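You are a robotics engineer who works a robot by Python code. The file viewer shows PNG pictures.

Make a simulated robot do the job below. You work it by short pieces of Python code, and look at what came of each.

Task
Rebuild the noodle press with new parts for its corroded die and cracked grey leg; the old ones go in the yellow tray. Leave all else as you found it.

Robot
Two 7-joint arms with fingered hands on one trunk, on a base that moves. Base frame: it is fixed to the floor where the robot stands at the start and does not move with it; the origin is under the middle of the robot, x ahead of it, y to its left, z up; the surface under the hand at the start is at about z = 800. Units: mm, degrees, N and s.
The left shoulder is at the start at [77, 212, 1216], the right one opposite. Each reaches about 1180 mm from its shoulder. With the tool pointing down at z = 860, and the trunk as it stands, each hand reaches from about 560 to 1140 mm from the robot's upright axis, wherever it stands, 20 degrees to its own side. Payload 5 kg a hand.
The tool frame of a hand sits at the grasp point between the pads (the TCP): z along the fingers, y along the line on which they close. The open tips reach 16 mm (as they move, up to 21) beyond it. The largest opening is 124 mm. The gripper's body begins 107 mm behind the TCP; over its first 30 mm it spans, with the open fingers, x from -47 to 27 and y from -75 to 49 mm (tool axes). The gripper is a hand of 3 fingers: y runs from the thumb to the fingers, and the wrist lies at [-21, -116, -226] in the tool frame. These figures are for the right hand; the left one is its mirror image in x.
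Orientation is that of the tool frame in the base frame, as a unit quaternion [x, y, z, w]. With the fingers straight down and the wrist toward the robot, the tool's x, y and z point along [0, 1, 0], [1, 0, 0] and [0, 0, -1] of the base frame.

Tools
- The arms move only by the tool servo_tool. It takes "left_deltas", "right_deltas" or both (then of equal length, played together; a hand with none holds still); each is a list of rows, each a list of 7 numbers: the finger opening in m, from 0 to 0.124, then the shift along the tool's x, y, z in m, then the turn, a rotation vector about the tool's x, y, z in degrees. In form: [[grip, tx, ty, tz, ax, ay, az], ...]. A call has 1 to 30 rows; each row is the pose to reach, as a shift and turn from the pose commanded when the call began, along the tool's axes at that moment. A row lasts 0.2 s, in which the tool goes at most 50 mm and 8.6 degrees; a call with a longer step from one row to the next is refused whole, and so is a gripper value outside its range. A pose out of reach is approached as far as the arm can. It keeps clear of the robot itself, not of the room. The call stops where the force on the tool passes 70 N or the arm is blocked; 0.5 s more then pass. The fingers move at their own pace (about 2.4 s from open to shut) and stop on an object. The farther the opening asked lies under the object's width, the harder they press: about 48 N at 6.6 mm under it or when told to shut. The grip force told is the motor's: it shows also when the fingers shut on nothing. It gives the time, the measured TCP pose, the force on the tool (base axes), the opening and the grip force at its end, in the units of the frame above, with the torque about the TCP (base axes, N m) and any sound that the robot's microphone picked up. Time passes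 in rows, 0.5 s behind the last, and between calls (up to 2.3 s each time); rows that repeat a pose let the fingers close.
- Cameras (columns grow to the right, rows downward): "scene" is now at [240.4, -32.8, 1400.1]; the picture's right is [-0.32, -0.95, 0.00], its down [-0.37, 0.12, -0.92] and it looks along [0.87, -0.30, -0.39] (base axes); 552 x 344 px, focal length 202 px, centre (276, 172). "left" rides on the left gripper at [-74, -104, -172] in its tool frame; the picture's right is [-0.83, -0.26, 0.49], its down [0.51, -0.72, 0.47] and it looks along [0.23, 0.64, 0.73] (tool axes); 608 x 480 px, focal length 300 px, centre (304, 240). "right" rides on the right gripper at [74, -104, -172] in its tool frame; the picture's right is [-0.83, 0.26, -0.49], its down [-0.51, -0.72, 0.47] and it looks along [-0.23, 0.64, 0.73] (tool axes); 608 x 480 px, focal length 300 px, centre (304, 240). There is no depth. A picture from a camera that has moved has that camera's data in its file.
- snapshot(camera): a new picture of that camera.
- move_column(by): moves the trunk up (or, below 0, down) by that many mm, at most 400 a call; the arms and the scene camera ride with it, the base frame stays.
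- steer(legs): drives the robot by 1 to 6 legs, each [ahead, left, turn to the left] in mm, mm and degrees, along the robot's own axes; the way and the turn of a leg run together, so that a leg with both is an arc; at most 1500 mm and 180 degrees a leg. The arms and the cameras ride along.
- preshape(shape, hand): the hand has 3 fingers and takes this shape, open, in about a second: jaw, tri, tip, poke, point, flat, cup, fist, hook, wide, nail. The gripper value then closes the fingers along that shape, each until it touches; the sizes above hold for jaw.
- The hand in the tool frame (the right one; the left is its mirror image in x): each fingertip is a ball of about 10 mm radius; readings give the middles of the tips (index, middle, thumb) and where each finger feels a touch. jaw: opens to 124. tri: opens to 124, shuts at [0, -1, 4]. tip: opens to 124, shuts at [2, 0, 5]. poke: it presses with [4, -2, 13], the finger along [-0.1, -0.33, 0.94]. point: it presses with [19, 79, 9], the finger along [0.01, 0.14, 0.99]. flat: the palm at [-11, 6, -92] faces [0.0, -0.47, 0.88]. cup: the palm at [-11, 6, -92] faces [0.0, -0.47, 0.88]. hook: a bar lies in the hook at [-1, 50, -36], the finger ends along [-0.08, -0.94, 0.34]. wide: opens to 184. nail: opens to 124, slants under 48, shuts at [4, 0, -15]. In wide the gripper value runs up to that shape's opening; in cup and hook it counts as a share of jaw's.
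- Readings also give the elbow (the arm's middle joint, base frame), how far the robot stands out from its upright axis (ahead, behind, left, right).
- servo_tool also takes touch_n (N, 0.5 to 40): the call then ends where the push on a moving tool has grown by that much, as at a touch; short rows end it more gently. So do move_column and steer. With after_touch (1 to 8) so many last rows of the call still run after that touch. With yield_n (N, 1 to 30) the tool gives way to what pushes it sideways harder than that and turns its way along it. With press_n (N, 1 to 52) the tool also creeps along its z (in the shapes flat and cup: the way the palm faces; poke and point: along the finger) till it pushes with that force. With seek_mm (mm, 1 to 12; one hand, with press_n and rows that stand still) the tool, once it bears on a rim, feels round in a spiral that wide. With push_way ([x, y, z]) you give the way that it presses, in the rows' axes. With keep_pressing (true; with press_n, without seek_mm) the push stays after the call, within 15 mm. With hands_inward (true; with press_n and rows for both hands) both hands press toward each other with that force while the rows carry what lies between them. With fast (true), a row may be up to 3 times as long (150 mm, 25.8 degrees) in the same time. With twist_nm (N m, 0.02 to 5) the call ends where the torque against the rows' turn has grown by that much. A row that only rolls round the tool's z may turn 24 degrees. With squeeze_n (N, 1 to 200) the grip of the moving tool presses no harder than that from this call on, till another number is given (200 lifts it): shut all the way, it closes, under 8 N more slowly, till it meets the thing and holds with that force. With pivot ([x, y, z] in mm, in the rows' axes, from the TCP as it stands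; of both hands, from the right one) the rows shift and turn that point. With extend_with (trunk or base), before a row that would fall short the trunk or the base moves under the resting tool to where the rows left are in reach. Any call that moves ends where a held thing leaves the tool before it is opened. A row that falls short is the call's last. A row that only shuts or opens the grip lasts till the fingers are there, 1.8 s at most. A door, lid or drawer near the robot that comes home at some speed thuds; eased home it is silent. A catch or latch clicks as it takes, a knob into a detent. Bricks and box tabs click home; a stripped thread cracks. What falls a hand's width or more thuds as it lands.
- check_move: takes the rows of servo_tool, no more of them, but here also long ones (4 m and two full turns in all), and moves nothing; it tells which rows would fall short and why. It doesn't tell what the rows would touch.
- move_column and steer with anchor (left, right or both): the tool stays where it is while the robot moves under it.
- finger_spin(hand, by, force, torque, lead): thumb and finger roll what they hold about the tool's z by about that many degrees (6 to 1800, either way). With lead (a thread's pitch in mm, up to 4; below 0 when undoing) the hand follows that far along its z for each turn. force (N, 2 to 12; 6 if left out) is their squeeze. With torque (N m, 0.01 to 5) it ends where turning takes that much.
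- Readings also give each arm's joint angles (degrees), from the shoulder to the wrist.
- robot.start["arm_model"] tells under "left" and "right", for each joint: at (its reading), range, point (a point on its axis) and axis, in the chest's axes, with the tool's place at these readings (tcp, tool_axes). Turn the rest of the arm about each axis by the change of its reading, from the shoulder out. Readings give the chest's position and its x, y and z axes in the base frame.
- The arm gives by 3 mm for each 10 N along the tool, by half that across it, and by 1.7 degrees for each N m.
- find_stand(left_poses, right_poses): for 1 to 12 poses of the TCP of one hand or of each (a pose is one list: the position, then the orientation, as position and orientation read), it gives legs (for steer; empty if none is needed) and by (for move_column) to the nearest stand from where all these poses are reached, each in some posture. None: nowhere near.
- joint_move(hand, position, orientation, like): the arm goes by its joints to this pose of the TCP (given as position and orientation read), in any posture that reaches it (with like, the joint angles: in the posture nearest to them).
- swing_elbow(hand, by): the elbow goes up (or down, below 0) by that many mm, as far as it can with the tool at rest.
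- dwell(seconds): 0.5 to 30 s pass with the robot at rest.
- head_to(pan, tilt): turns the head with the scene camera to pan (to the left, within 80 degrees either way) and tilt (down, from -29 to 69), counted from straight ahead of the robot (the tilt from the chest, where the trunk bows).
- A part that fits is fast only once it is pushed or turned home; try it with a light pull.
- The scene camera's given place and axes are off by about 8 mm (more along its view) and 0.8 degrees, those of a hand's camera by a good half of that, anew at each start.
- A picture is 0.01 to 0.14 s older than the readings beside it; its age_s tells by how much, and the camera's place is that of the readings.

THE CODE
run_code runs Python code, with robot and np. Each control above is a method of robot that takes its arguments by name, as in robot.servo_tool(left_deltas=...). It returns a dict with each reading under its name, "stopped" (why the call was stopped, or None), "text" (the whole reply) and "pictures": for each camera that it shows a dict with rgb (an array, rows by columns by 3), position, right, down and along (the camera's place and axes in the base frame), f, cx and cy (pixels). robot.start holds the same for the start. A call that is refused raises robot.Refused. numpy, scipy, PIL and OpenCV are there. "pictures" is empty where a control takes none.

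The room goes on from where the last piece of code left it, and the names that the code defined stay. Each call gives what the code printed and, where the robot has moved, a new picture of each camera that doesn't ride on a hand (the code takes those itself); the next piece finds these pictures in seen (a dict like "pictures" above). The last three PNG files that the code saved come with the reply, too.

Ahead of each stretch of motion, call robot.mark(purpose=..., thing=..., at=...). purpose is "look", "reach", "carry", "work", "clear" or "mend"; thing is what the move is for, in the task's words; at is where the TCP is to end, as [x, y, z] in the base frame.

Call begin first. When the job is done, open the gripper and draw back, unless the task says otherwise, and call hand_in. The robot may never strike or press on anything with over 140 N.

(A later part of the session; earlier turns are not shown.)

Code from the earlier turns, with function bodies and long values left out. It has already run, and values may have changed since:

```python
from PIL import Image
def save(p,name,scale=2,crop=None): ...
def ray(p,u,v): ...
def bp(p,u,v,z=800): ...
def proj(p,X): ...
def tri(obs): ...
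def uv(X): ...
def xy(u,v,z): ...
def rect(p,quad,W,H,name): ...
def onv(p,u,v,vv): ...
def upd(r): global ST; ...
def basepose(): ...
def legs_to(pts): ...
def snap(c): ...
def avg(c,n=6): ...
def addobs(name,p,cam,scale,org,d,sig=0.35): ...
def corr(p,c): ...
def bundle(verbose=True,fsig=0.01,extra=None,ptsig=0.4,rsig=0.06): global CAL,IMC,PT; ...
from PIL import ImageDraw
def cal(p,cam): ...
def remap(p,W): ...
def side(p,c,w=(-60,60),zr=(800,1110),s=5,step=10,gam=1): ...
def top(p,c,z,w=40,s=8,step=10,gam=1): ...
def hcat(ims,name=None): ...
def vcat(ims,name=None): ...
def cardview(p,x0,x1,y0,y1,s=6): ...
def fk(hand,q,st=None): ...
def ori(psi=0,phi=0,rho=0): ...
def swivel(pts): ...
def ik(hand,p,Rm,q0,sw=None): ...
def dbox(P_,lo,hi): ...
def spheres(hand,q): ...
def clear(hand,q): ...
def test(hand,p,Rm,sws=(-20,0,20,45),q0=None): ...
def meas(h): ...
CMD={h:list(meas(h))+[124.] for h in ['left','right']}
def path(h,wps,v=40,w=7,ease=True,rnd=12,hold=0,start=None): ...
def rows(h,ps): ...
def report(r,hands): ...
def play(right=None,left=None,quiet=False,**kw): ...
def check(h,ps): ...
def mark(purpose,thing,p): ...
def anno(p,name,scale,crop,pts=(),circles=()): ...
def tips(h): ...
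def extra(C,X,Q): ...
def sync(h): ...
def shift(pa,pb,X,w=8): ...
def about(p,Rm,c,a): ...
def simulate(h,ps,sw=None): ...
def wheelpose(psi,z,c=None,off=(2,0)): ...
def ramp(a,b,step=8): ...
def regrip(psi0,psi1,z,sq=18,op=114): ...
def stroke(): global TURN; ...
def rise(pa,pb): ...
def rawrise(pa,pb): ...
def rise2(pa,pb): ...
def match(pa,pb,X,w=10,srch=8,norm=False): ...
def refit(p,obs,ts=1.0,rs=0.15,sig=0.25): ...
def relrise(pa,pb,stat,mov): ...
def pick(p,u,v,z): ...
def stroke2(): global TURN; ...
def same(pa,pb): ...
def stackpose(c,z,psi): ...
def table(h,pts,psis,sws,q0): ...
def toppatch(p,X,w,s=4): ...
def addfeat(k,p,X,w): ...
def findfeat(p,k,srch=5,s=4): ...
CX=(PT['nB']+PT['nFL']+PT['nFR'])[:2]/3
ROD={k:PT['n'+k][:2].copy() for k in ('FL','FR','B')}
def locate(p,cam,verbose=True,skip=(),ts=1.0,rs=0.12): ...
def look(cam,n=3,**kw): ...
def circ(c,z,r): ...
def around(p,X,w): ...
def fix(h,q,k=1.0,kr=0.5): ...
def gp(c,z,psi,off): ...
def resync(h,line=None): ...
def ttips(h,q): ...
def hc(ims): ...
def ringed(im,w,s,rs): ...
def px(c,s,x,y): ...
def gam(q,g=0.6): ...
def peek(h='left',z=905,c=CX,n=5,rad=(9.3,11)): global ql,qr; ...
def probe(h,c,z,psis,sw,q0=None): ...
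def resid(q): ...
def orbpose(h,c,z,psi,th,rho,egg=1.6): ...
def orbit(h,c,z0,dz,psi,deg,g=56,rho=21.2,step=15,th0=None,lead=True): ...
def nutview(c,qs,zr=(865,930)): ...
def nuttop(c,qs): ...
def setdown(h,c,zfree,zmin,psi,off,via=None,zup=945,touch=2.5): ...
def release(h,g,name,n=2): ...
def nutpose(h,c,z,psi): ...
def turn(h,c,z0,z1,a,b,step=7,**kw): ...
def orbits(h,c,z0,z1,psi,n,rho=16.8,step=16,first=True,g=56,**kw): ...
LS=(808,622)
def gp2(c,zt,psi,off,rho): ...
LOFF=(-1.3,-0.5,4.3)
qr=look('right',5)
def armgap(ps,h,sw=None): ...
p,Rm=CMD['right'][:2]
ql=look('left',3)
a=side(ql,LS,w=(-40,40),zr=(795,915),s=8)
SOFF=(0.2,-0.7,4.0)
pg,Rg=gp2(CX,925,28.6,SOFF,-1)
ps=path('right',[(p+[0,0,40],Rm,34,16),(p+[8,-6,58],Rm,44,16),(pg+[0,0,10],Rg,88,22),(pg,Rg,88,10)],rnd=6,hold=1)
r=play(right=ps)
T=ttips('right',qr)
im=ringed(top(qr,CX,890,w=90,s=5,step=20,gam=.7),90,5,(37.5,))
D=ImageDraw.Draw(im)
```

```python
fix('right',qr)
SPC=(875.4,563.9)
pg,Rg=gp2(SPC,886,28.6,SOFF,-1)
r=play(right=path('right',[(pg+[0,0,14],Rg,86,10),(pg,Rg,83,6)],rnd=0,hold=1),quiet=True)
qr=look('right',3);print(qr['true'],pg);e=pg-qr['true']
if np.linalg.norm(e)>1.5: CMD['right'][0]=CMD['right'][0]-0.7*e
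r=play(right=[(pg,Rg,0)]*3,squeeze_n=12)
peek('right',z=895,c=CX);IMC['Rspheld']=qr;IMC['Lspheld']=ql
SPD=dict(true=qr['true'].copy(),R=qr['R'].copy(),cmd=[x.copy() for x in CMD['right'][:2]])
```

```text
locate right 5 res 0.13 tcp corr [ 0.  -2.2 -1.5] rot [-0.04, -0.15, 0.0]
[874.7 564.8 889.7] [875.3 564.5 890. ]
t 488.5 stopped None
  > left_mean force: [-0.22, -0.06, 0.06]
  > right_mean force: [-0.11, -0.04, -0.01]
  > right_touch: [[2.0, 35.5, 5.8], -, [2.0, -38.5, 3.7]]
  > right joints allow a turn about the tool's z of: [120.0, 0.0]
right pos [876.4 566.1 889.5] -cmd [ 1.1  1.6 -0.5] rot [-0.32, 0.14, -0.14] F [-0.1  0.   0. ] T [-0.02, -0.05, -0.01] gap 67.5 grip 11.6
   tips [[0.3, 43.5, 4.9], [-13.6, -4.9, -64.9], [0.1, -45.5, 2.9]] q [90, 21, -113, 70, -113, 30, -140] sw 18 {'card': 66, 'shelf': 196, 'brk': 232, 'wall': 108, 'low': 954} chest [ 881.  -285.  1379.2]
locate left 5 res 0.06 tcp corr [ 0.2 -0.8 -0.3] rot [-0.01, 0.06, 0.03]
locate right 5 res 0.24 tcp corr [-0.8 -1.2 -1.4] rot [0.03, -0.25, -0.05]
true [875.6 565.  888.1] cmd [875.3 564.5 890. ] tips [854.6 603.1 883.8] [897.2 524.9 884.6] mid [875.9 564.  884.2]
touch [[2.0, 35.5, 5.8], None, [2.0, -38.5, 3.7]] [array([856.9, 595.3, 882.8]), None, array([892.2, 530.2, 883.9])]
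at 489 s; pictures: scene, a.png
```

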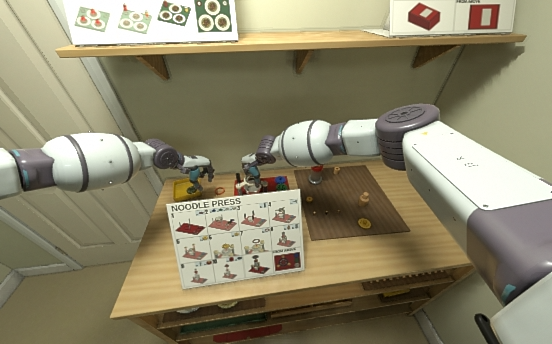

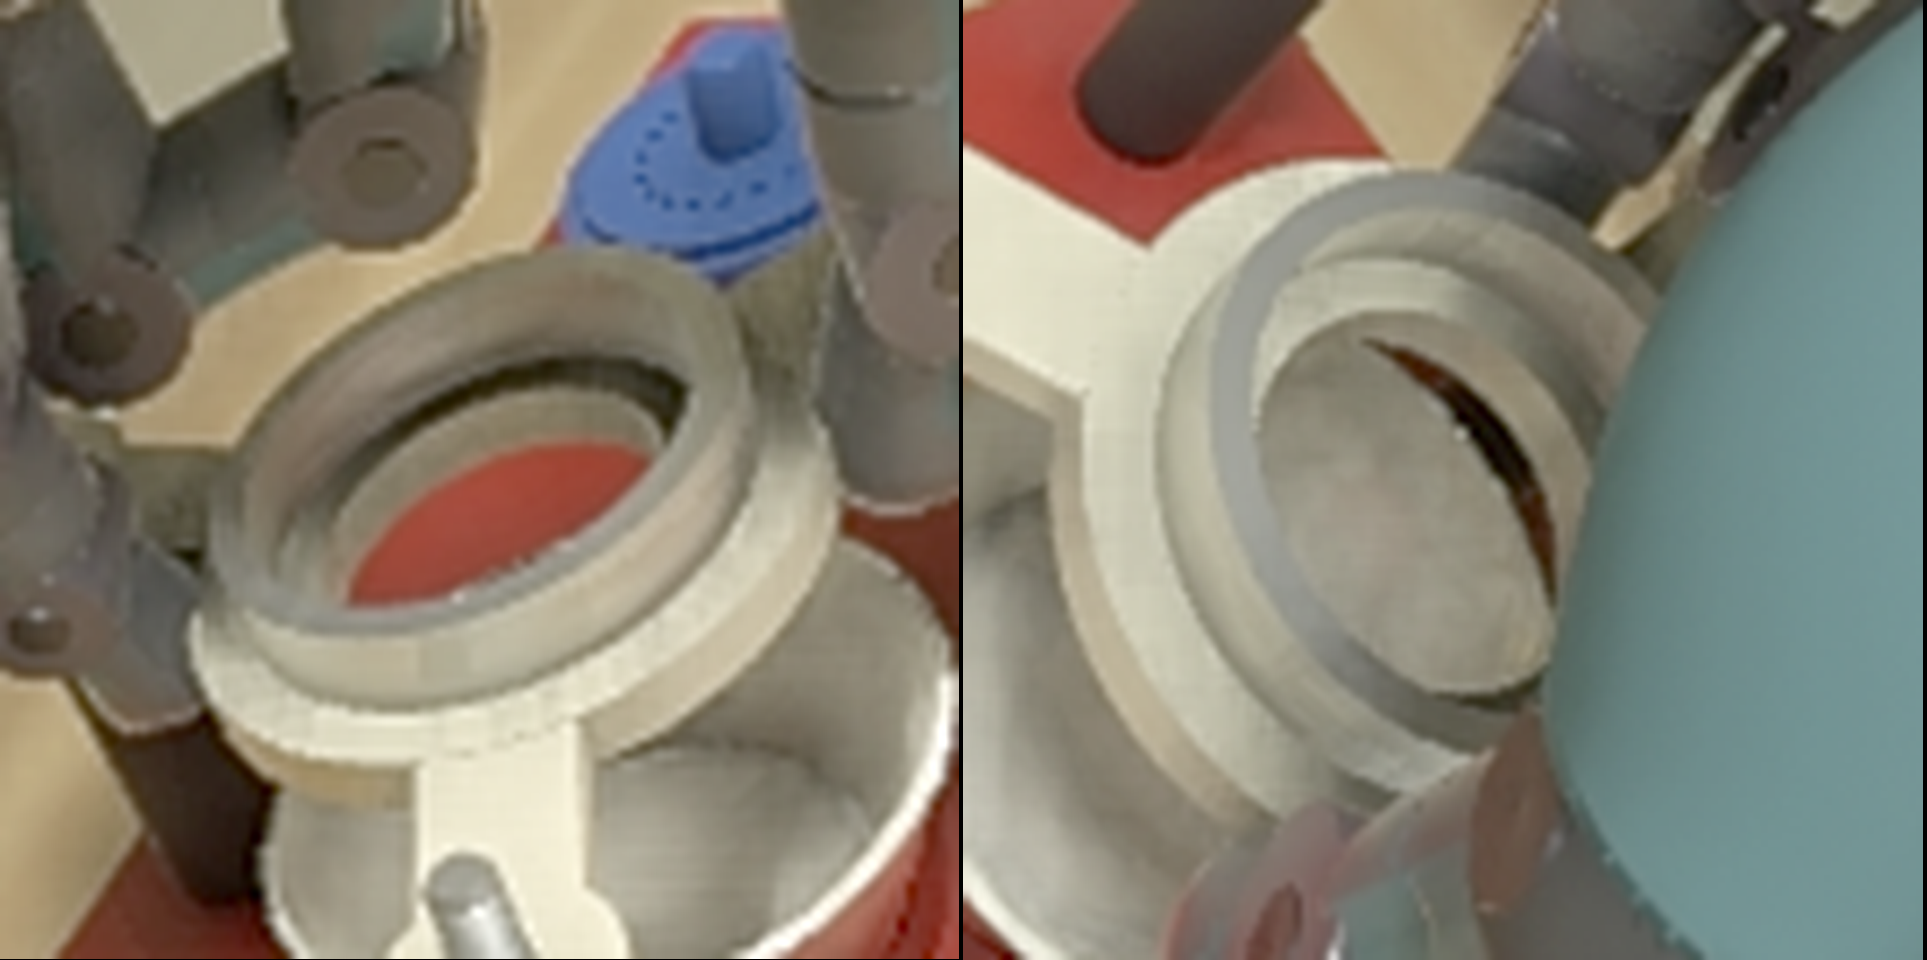

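```python
p,Rm=CMD['right'][:2]
mark('carry','spider plate of the press',p+[0,0,32])
r=play(right=path('right',[(p+[0,0,32],Rm,0)],v=4),touch_n=8)
if r['stopped']: resync('right')
ql=look('left',5);qr=look('right',5);print(qr['true'])
IMC['Rsplift']=qr;IMC['Lsplift']=ql
hcat([anno(gam(ql),None,6,around(ql,(CX[0],CX[1],905),80)),anno(gam(qr),None,3.6,around(qr,(CX[0],CX[1],905),130))],'a.png')
```

```text
t 490.7 stopped None
  > right_touch: [[2.5, 36.0, 5.3], -, [2.1, -37.7, 2.6]]
  > right joints allow a turn about the tool's z of: [130.0, -10.0]
right pos [876.7 566.7 921.1] -cmd [ 1.4  2.1 -0.9] rot [-0.32, 0.14, -0.14] F [-1.1  0.3 -1. ] T [-0.02, 0.01, -0.01] gap 67.4 grip 11.6
   tips [[0.3, 43.5, 4.9], [-13.6, -3.4, -69.8], [0.1, -45.5, 2.9]] q [92, 22, -113, 72, -112, 32, -140] sw 18 {'card': 88, 'shelf': 175, 'brk': 213, 'wall': 108, 'low': 985} chest [ 880.9 -285.1 1379.3]
locate left 6 res 0.16 tcp corr [ 0.1 -0.9 -0.2] rot [-0.0, 0.05, 0.02]
locate right 5 res 0.15 tcp corr [ 0.4 -0.8 -0.7] rot [0.0, -0.13, -0.1]
[877.1 565.8 920.4]
at 491 s; pictures: scene, a.png
```

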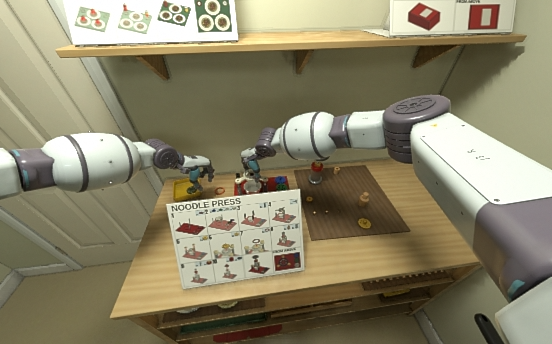

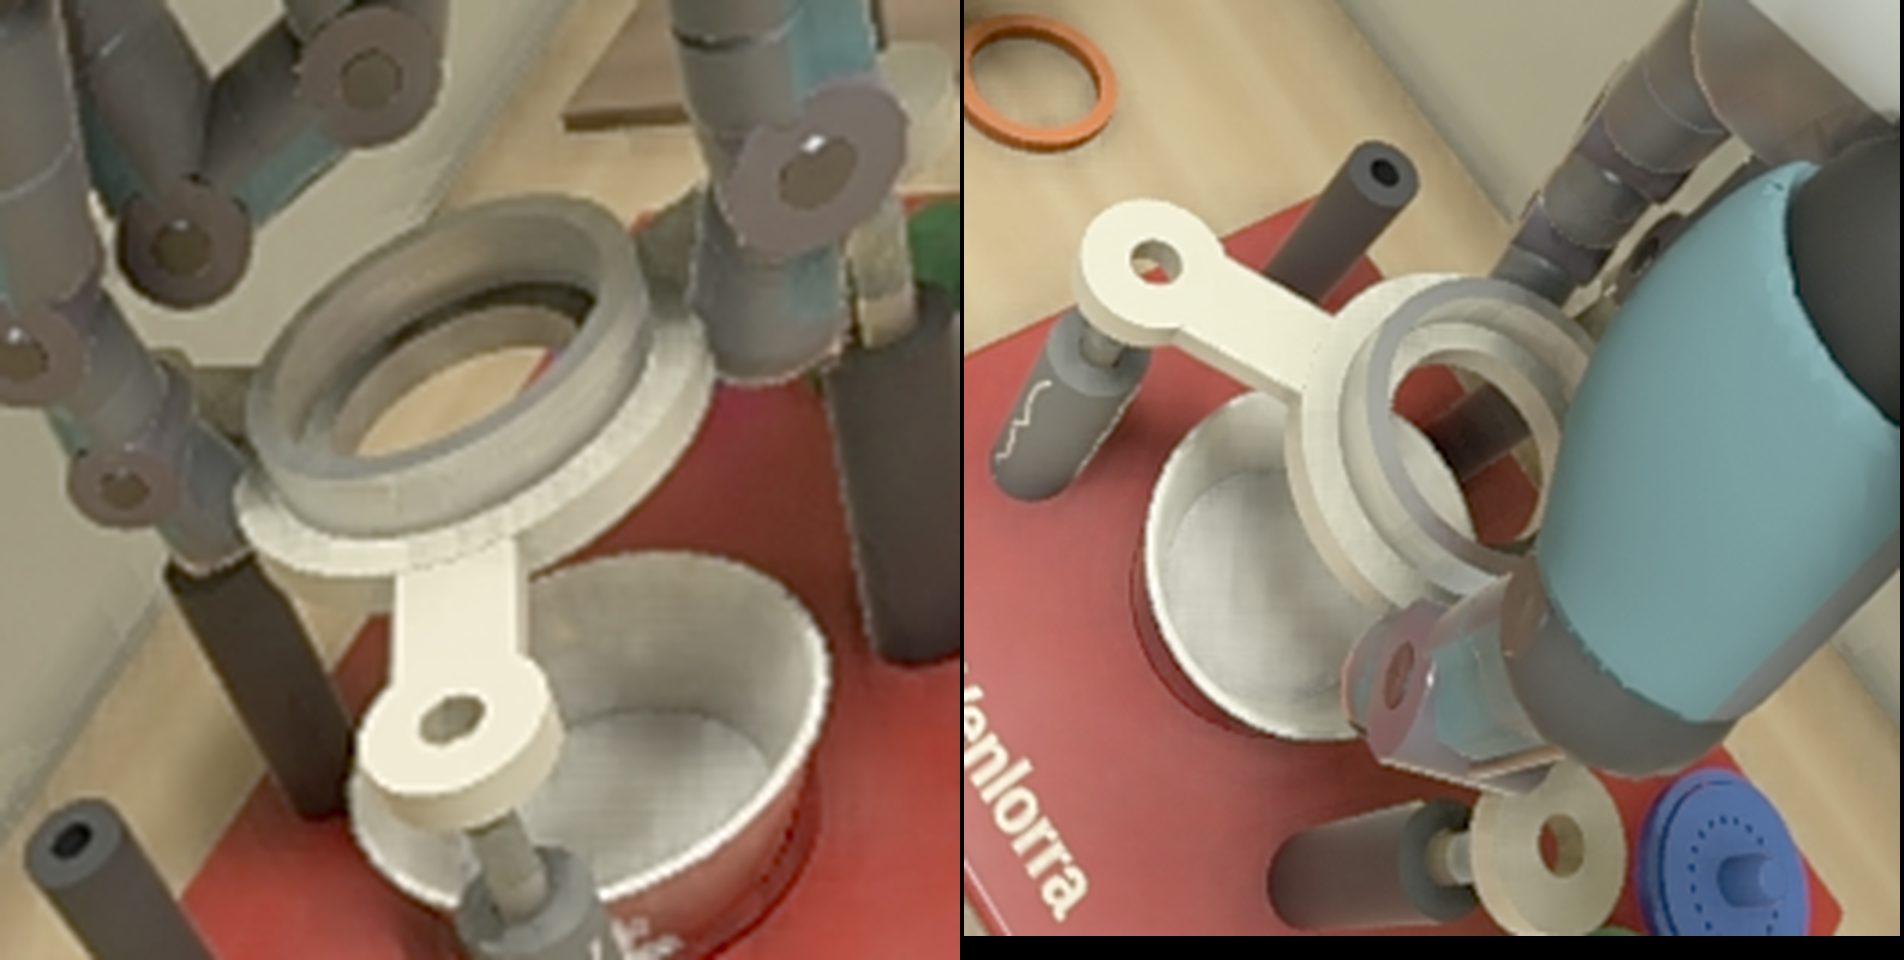

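```python
p,Rm=CMD['right'][:2]
pr=path('right',[(p+[0,0,22],Rm,0,12),((1025,540,965),Rm,0,26)],rnd=8)
pg,Rg=gp2(ROD['FL'],918,-35,LOFF,-2.3)
pl=[tuple(CMD['left'])]*4+path('left',[((pg[0]-20,pg[1],938),Rg,34,26),(pg,Rg,34,14)],rnd=8,hold=1)
simulate('right',pr);simulate('left',pl);print(len(pr),len(pl))
mark('reach','cracked grey leg',(pg[0],pg[1],874))
r=play(right=pr,left=pl)
peek('left',z=890,c=ROD['FL'])
hcat([Image.fromarray(ql['rgb']).resize((912,720)),Image.fromarray(qr['rgb']).resize((912,720))],'b.png')
```

```text
right n 10 worst {'card': 91, 'shelf': 161, 'brk': 199, 'wall': 110, 'low': 990} ikerr 0.0 qend [  97.   38. -113.   84. -107.   31. -150.]
left n 13 worst {'card': 73, 'shelf': 187, 'brk': 225, 'wall': 146, 'low': 987} ikerr 0.0 qend [  93.   32. -113.   81.   70.  -28.   29.]
10 13
t 493.9 stopped None
  > right_touch: [[2.5, 36.5, 4.9], -, [2.2, -38.0, 4.2]]
  > left joints allow a turn about the tool's z of: [0.0, -170.0]
  > right joints allow a turn about the tool's z of: [170.0, 0.0]
right pos [1026.7  542.8  963.9] -cmd [ 1.7  2.8 -1.1] rot [-0.0, 0.07, 0.32] F [-0.2 -0.4 -1.4] T [0.0, 0.03, -0.01] gap 67.0 grip 11.5
   tips [[0.3, 43.5, 4.9], [-12.9, -3.2, -70.6], [0.4, -45.4, 4.7]] q [98, 38, -115, 83, -105, 30, -152] sw 20 {'card': 107, 'shelf': 163, 'brk': 200, 'wall': 133, 'low': 1030} chest [ 881. -286. 1381.]
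left pos [812.1 531.6 920.5] -cmd [-0.7  0.2 -1.8] rot [-0.16, -0.04, -0.08] F [ 0.  -0.4  0.2] T [-0.0, 0.02, 0.02] gap 35.6 grip 0.1
   tips [[-2.1, 27.0, 5.2], [12.9, -4.5, -56.8], [-0.2, -27.5, 3.8]] q [92, 32, -112, 81, 70, -28, 28] sw 17 {'card': 72, 'shelf': 196, 'brk': 234, 'wall': 146, 'low': 987} chest [ 881. -286. 1381.]
locate left 8 res 0.24 tcp corr [-0.4 -1.  -0.3] rot [-0.03, 0.01, 0.0]
locate right 9 res 0.10 tcp corr [ 0.3 -0.5 -0.3] rot [-0.04, -0.01, -0.03]
true [811.7 530.6 920.2] cmd [812.7 531.3 922.3] tips [829.1 551.6 916. ] [796.2 508.1 915.3] mid [812.6 529.9 915.7]
touch [[-2.4, 13.8, 5.6], None, [-0.3, -14.7, 3.6]] [array([821.7, 540.7, 915.1]), None, array([803.6, 518.5, 916. ])]
at 494 s; pictures: scene, a.png, b.png
```

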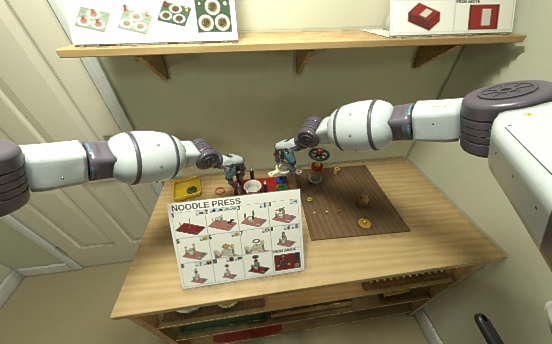

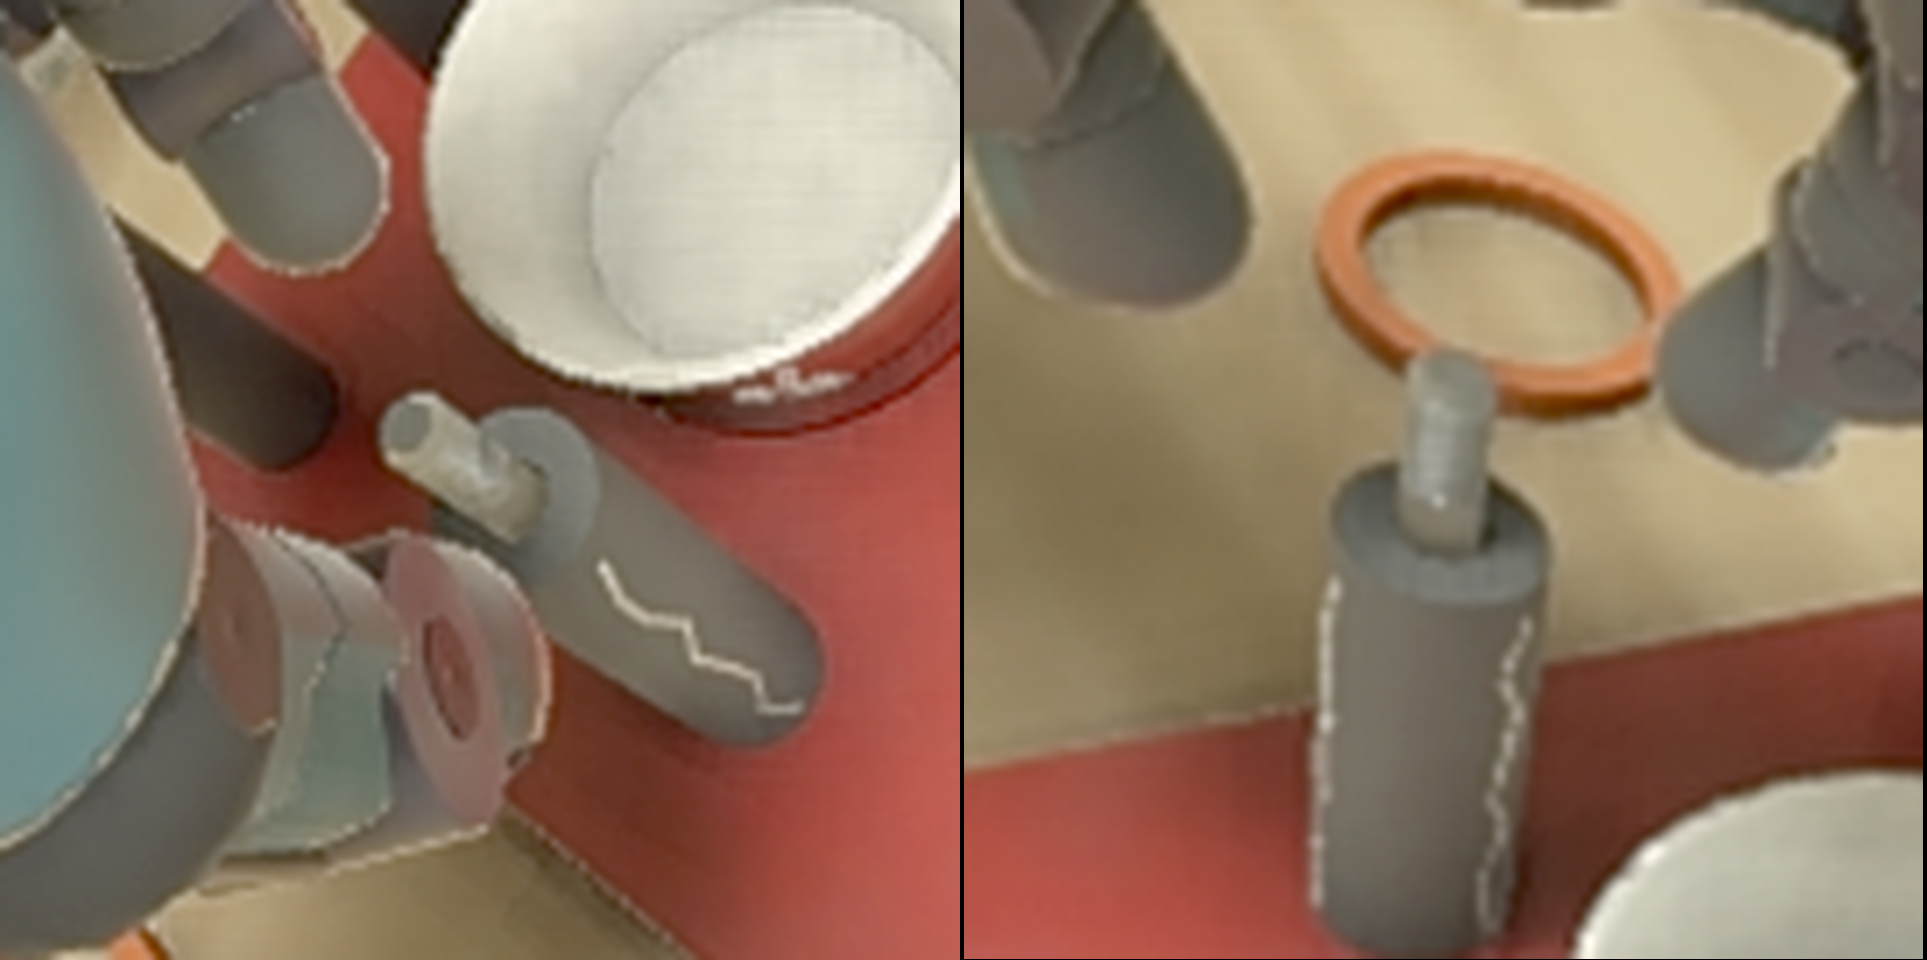

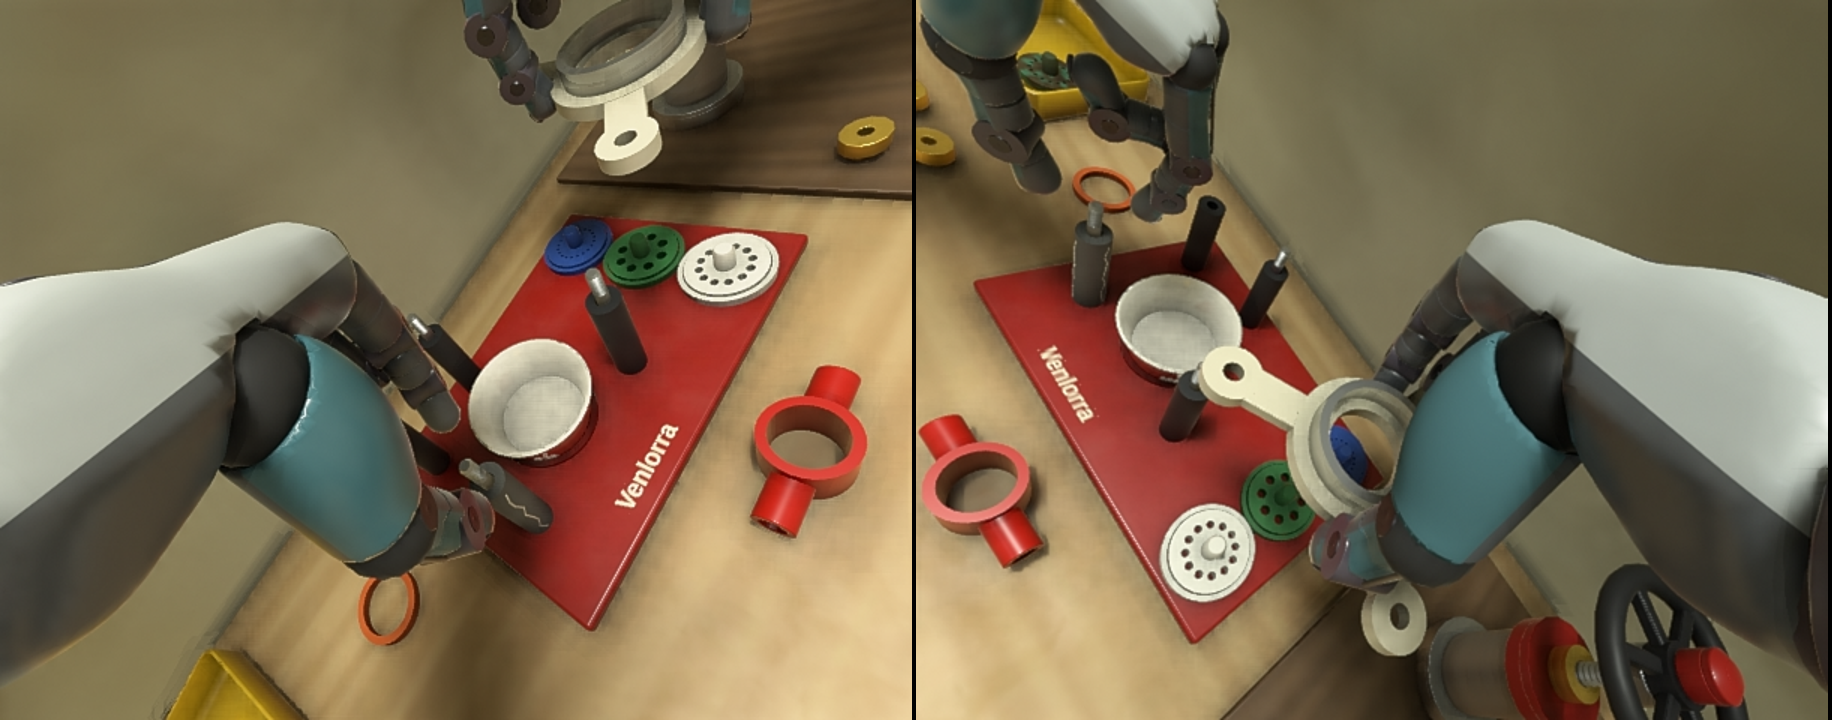

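```python
IMC['LrodFL']=ql;IMC['RrodFL']=qr
fix('left',ql)
pg,Rg=gp2(ROD['FL'],870,-35,LOFF,-2.3)
r=play(left=path('left',[(pg+[0,0,14],Rg,32,12),(pg,Rg,28,6)],rnd=0)+[(pg,Rg,0)]*3,squeeze_n=7)
ql=look('left',4);print(ql['true'],pg);IMC['Loldheld']=ql
mark('carry','cracked grey leg',pg+[0,0,104])
r=play(left=path('left',[(pg+[0,0,104],Rg,0)],v=5),touch_n=8)
if r['stopped']: resync('left')
peek('left',z=935,c=ROD['FL']);IMC['Loldlift']=ql;IMC['Roldlift']=qr
```

```text
t 497.2 stopped None
  > left_mean force: [-0.1, -0.01, -0.17]
  > left_touch: [[-3.9, 7.7, 5.6], -, [0.9, -11.2, 4.1]]
  > right_mean force: [-0.08, 0.3, -1.4]
  > right_touch: [[2.7, 35.2, 5.2], -, [1.1, -37.8, 3.4]]
  > left joints allow a turn about the tool's z of: [0.0, -160.0]
left pos [812.6 531.8 876.6] -cmd [-0.2  0.4  2.3] rot [0.3, -0.16, 0.02] F [-0.5  0.6  0.1] T [-0.05, 0.0, 0.0] gap 15.8 grip 7.1
   tips [[-1.7, 16.2, 5.1], [13.2, -3.6, -67.3], [0.0, -19.2, 3.2]] q [89, 30, -112, 77, 68, -25, 29] sw 18 {'card': 35, 'shelf': 226, 'brk': 264, 'wall': 146, 'low': 941} chest [ 881.  -286.1 1381. ]
locate left 8 res 0.28 tcp corr [ 0.6 -0.8  0.2] rot [0.03, 0.0, -0.01]
[813.1 531.  876.8] [812.7 531.3 874.3]
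t 502.2 stopped None
  > left_touch: [[-3.0, 7.7, 4.9], -, [0.0, -10.9, 3.3]]
  > right_touch: [[1.9, 36.0, 5.0], -, [1.7, -37.8, 4.2]]
  > left joints allow a turn about the tool's z of: [0.0, -180.0]
left pos [812.9 531.7 979.3] -cmd [0.1 0.3 1. ] rot [0.3, -0.16, 0.02] F [ 0.   0.  -0.3] T [0.01, 0.01, 0.04] gap 15.7 grip 6.6
   tips [[-1.7, 16.2, 5.1], [13.0, -3.4, -71.1], [0.0, -19.2, 3.2]] q [97, 34, -111, 84, 73, -31, 28] sw 16 {'card': 101, 'shelf': 158, 'brk': 200, 'wall': 146, 'low': 1046} chest [ 880.9 -285.7 1380.7]
locate left 8 res 0.14 tcp corr [-0.5 -0.4 -0. ] rot [-0.02, -0.01, 0.02]
locate right 9 res 0.09 tcp corr [ 0.3 -0.4 -0.3] rot [-0.03, -0.01, -0.03]
true [812.4 531.3 979.3] cmd [812.7 531.3 978.3] tips [823.2 543.8 974.9] [801.5 515.7 975.2] mid [812.3 529.7 975.1]
touch [[-3.0, 7.7, 4.9], None, [0.0, -10.9, 3.3]] [array([819.4, 536.1, 974.7]), None, array([806.2, 522.5, 975.5])]
at 502 s; pictures: scene, a.png
```

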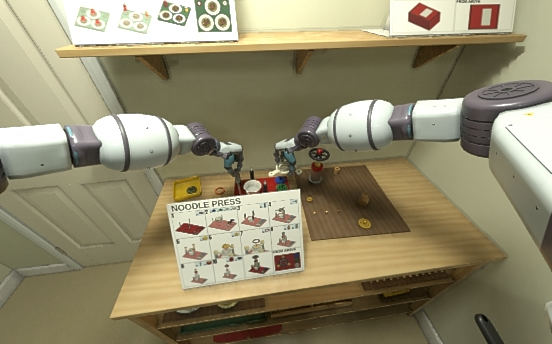

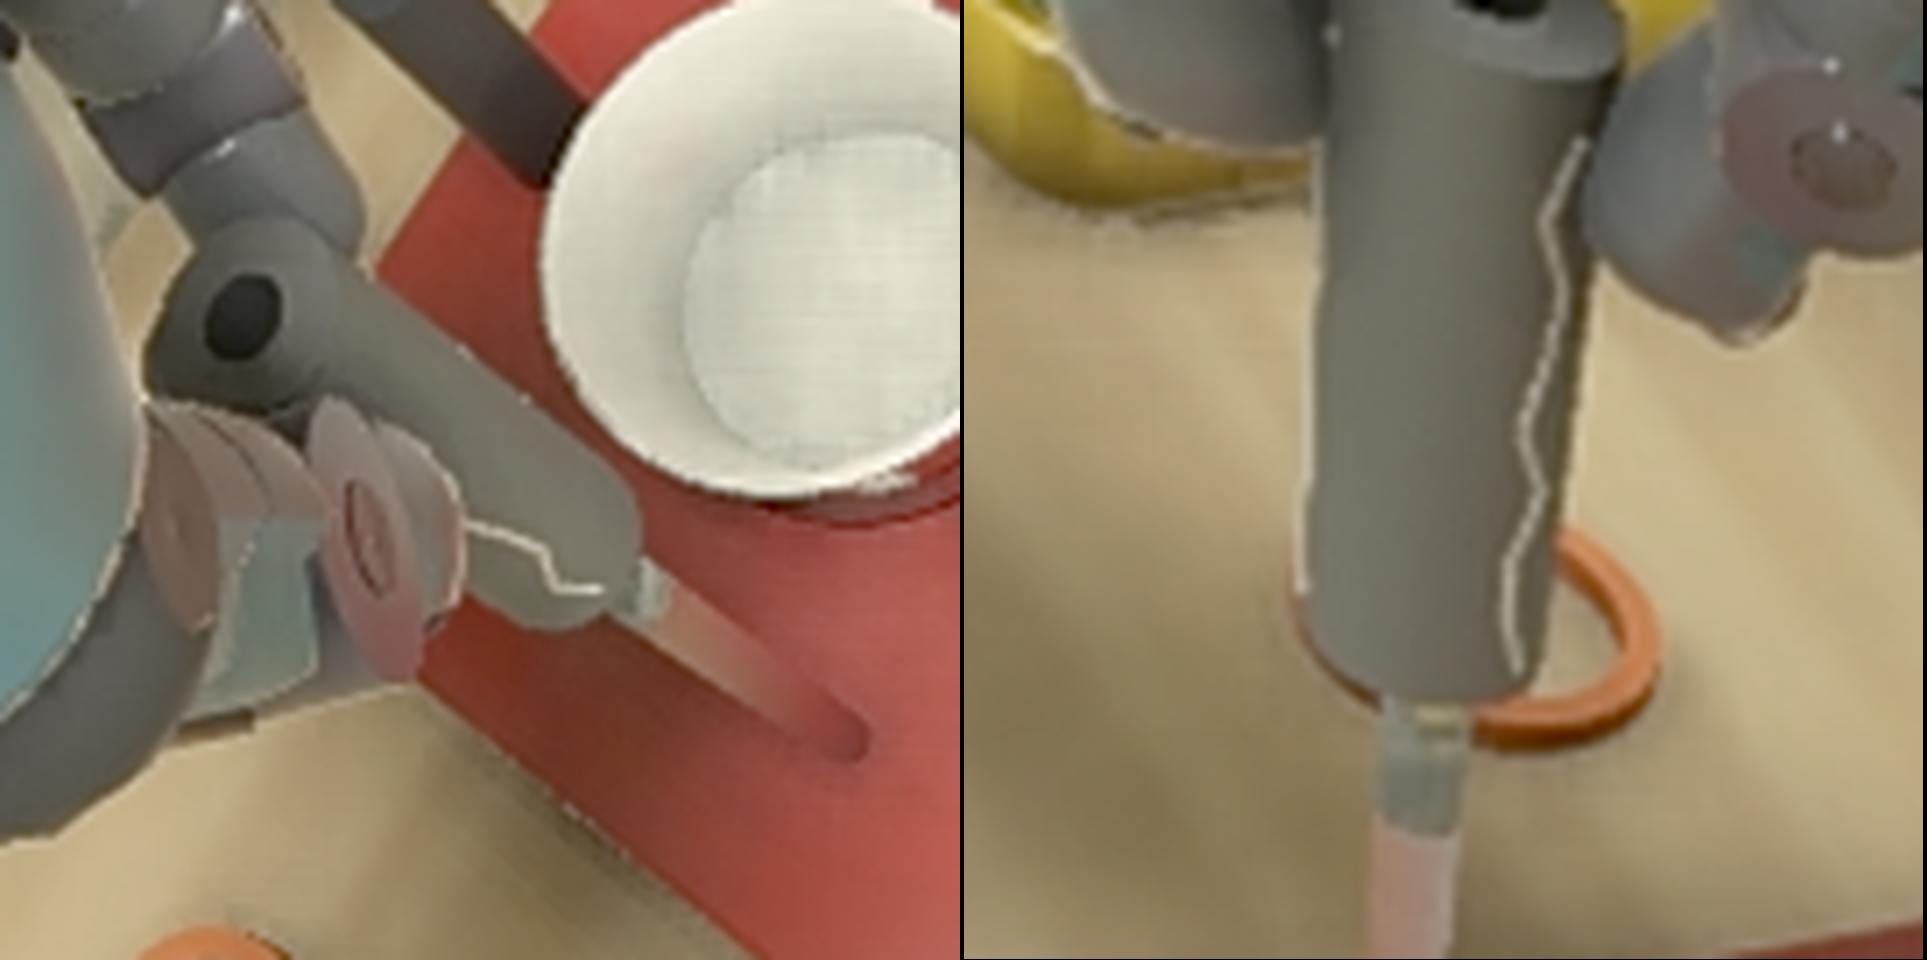

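```python
dd=np.array([-np.cos(np.radians(35)),np.sin(np.radians(35)),0])
B0=np.array([499,663,805.])
def legpose(al,dz=0,phi=25,L=60):
    a=np.radians(al);P=B0-dd*L*np.sin(a)+np.array([0,0,L*np.cos(a)+10*np.sin(a)+dz]);Rm=ori(-35,phi,-2.3)
    return P-Rm@np.array(LOFF),Rm
p0,R0=CMD['left'][:2];p,Rg=legpose(25,12)
ps=path('left',[((p0[0]-25,p0[1]+5,985),R0,0,22),((p[0]+25,p[1]-10,950),Rg,0,34),(p+[0,0,25],Rg,0,26),(p,Rg,0,14)],rnd=8,hold=1)
arc=[legpose(a)+(0,) for a in np.linspace(25,72,9)]
simulate('left',ps+arc,sw=10);check('left',ps+arc)
```

```text
left n 25 worst {'card': 77, 'shelf': 165, 'brk': 190, 'wall': 53, 'low': 895} ikerr 0.0 qend [ 77.  38. -97.  60.  55. -24.   4.]
every row is in reach
left fingertips at the last pose, as now bent (base frame): [[828.0, 198.0, 834.0], [813.0, 173.0, 908.0], [794.0, 187.0, 835.0]]
at 502 s; pictures: scene
```

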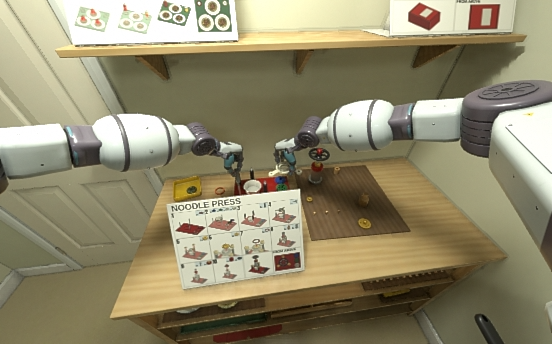

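```python
mark('carry','cracked grey leg',legpose(72)[0])
r=play(left=ps)
ql=look('left',4)
hcat([anno(gam(ql),None,3.6,(170,190,430,450),pts=[(B0,10)]),Image.fromarray(cal(avg('scene',4),'scene')['rgb']).crop((140,130,240,230)).resize((900,900),Image.LANCZOS)],'a.png')
```

```text
t 505.7 stopped None
  > left_touch: [[-2.5, 8.2, 5.4], -, [0.7, -11.5, 4.0]]
  > right_touch: [[1.6, 37.1, 5.4], -, [2.0, -37.9, 4.0]]
  > left joints allow a turn about the tool's z of: [0.0, 0.0]
left pos [520.5 649.2 881.9] -cmd [-0.   0.9  1.8] rot [0.05, -0.2, -0.21] F [ 0.1 -0.4 -0.4] T [-0.02, -0.01, 0.01] gap 15.7 grip 7.0
   tips [[-1.7, 16.2, 5.1], [13.0, -3.4, -71.1], [0.0, -19.2, 3.2]] q [90, 36, -118, 58, 72, -17, 2] sw 27 {'card': 121, 'shelf': 212, 'brk': 262, 'wall': 54, 'low': 939} chest [ 880.8 -286.  1381. ]
locate left too few []
at 506 s; pictures: scene, a.png
```

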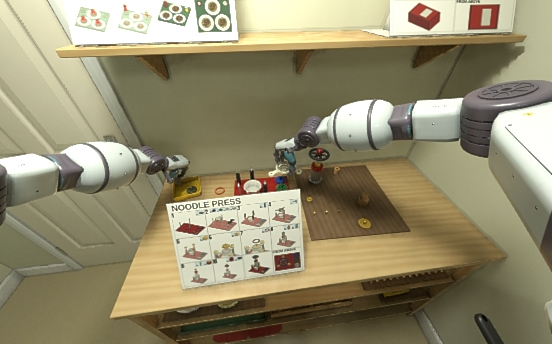

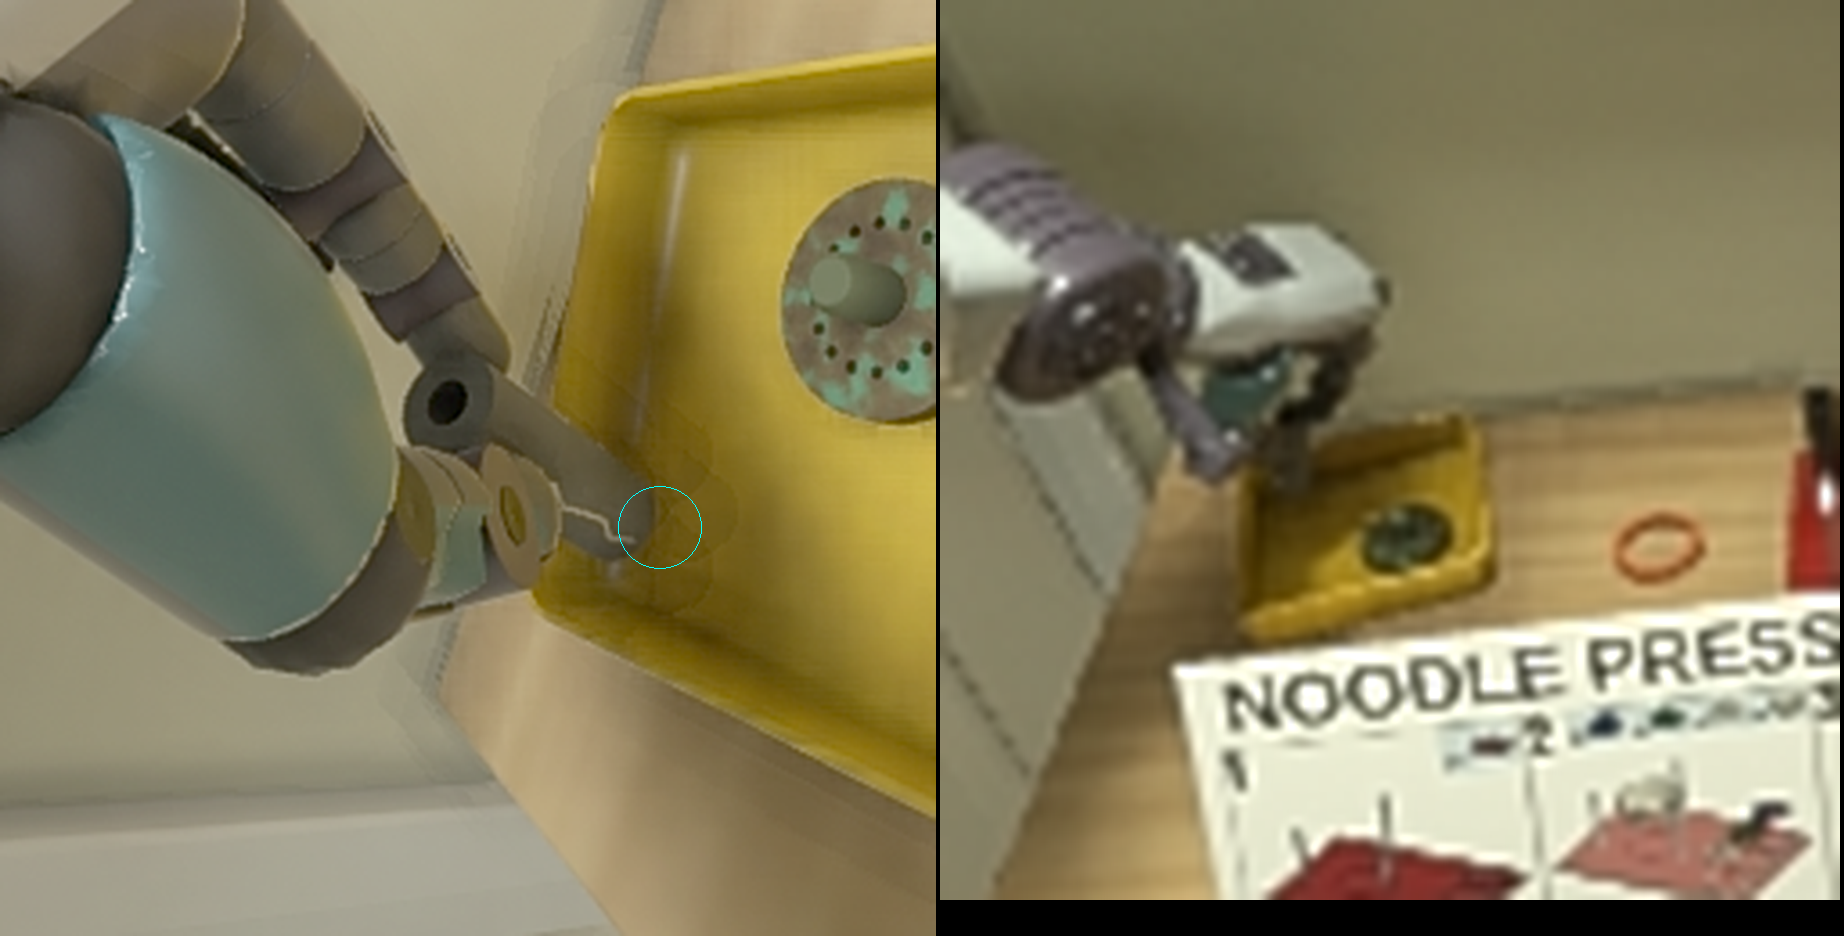

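```python
p,Rg=legpose(25,-7)
r=play(left=path('left',[(legpose(25,3)[0],Rg,0,4),(p,Rg,0,1.6)],ease=False,rnd=0),touch_n=2.5)
if r['stopped']: resync('left')
dz=CMD['left'][0][2]-legpose(25)[0][2];print('floor offset',dz)
arc=[legpose(a,dz-1.0)+(0,) for a in ramp(25,72,4.5)]
r=play(left=arc,touch_n=9)
if r['stopped']: sync('left')
ql=look('left',4)
hcat([anno(gam(ql),None,3.6,(170,190,430,450)),Image.fromarray(cal(avg('scene',4),'scene')['rgb']).crop((140,130,240,230)).resize((900,900),Image.LANCZOS)],'a.png')
```

```text
t 508.2 stopped stopped in row 9 (left hand): the force on the tool changed by as much as was asked; the commanded pose now lies on the row's line, as far along as the tool got
  > left_touch: [[-3.2, 9.1, 5.2], -, [-0.3, -10.7, 4.2]]
  > right_touch: [[2.0, 36.3, 5.1], -, [2.8, -38.2, 4.0]]
  > left joints allow a turn about the tool's z of: [0.0, 0.0]
  > stopped in row 9 (left hand): the force on the tool changed by as much as was asked; the commanded pose now lies on the row's line, as far along as the tool got
left pos [520.8 649.8 864.9] -cmd [0.3 1.5 3.8] rot [0.16, -0.2, -0.23] F [ 0.8 -0.6  1.5] T [-0.02, 0.03, 0.04] gap 13.6 grip 7.1
   tips [[-1.7, 16.2, 5.1], [13.0, -3.4, -71.1], [0.6, -19.7, 3.5]] q [88, 36, -118, 57, 72, -16, 2] sw 27 {'card': 113, 'shelf': 222, 'brk': 274, 'wall': 53, 'low': 924} chest [ 881.1 -286.3 1381. ]
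floor offset -3.166223400448075
t 510.9 stopped None
  > left_touch: [[-1.4, 8.4, 4.4], -, [-0.3, -11.1, 4.0]]
  > right_touch: [[2.7, 35.8, 5.0], -, [3.3, -38.3, 3.7]]
  > left joints allow a turn about the tool's z of: [0.0, -130.0]
left pos [547.2 630.9 833.3] -cmd [ 0.8  0.7 -0. ] rot [0.16, -0.2, -0.23] F [-0.6  0.   0.1] T [0.01, 0.03, 0.0] gap 13.3 grip 6.5
   tips [[-1.7, 16.2, 5.1], [13.0, -3.4, -71.1], [-1.6, -19.6, 4.4]] q [84, 36, -113, 59, 57, -18, 14] sw 23 {'card': 80, 'shelf': 256, 'brk': 301, 'wall': 71, 'low': 890} chest [ 881.  -286.1 1381. ]
locate left too few []
at 511 s; pictures: scene, a.png
```

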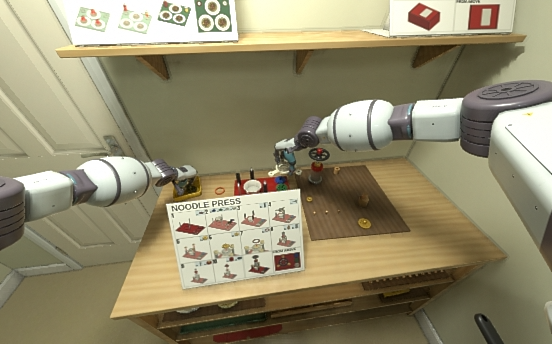

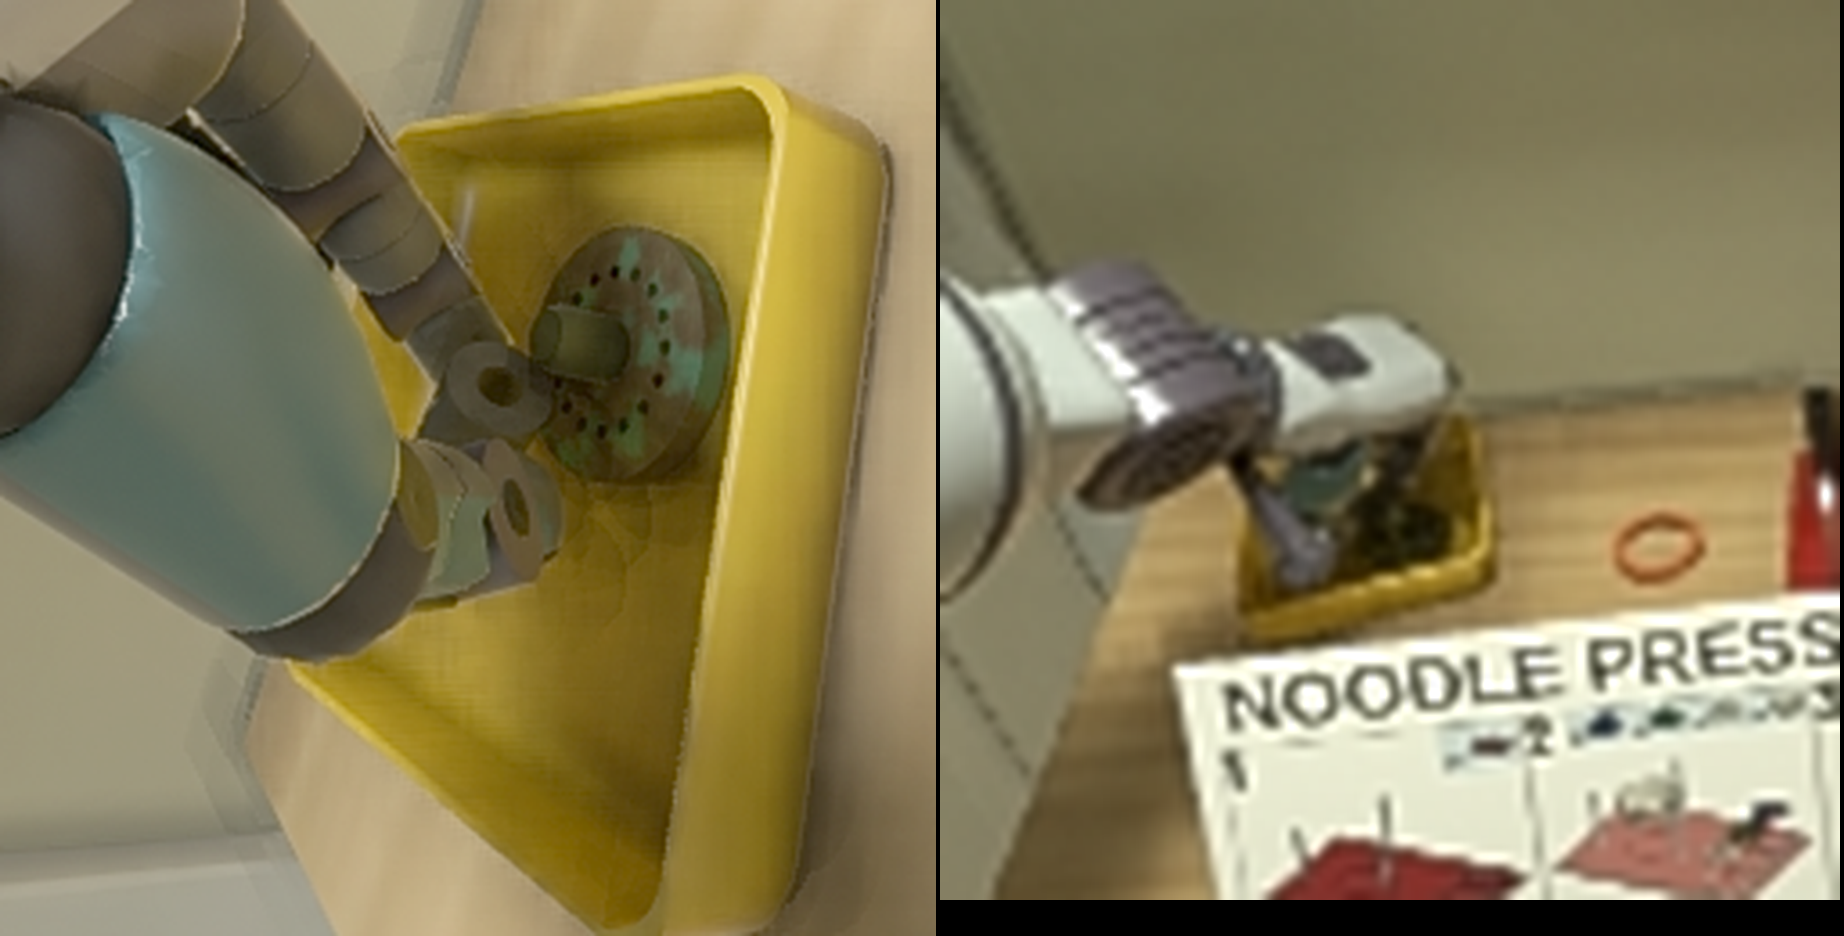

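```python
p,Rm=CMD['left'][:2]
mark('clear','cracked grey leg',p+[0,0,50])
r=play(left=[(p,Rm,19),(p,Rm,24),(p,Rm,30)],quiet=True)
print([l for l in r['text'].split('\n') if 'heard' in l or 'sound' in l])
LS2=(807.2,622.4)
pg,Rg=gp2(LS2,903,-35,LOFF,-2.3)
mark('reach','new black leg',(pg[0],pg[1],875))
ps=path('left',[(p+[5,-3,45],Rm,30,20),((680,625,925),Rg,32,34),((pg[0],pg[1],925),Rg,34,34),(pg,Rg,34,12)],rnd=8,hold=1)
simulate('left',ps,sw=12);armgap(ps,'left')
r=play(left=ps)
ql=look('left',5);qr=look('right',5);print(ql['true'],CMD['left'][0])
vcat([hc([ringed(top(q,LS2,882.4,w=20,s=12,step=5,gam=.5),20,12,(4.3,10)) for q in (ql,qr)]+[ringed(top(q,ROD['FL'],905.7,w=20,s=12,step=5,gam=.8),20,12,(2.9,4)) for q in (IMC['LrodFL'],qr)]),hc([Image.fromarray(ql['rgb']).resize((912,720)),Image.fromarray(qr['rgb']).crop((0,0,304,240)).resize((912,720),Image.LANCZOS)])],'a.png')
```

```text
[]
left n 14 worst {'card': 76, 'shelf': 175, 'brk': 200, 'wall': 52, 'low': 898} ikerr 0.0 qend [  86.   24. -104.   58.   91.  -30.    0.]
gap to other arm 164
t 520.8 stopped None
  > right_touch: [[2.6, 35.8, 4.7], -, [1.1, -38.1, 3.5]]
  > left joints allow a turn about the tool's z of: [0.0, 0.0]
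left pos [806.7 625.2 907.9] -cmd [0.4 1.8 0.6] rot [0.3, -0.16, 0.02] F [0.6 0.4 0.2] T [0.02, 0.03, 0.0] gap 30.5 grip 0.1
   tips [[-1.2, 26.0, 4.9], [13.3, -3.7, -56.6], [0.4, -28.1, 3.8]] q [89, 23, -110, 58, 95, -27, 1] sw 17 {'card': 85, 'shelf': 178, 'brk': 211, 'wall': 54, 'low': 973} chest [ 881.4 -286.1 1381. ]
locate left 5 res 0.27 tcp corr [-1.4 -0.9  0.4] rot [-0.13, -0.03, -0.03]
locate right 9 res 0.09 tcp corr [ 0.3 -0.5 -0.5] rot [-0.04, -0.02, -0.02]
[805.3 624.3 908.3] [806.3 623.4 907.3]
at 521 s; pictures: scene, a.png
```

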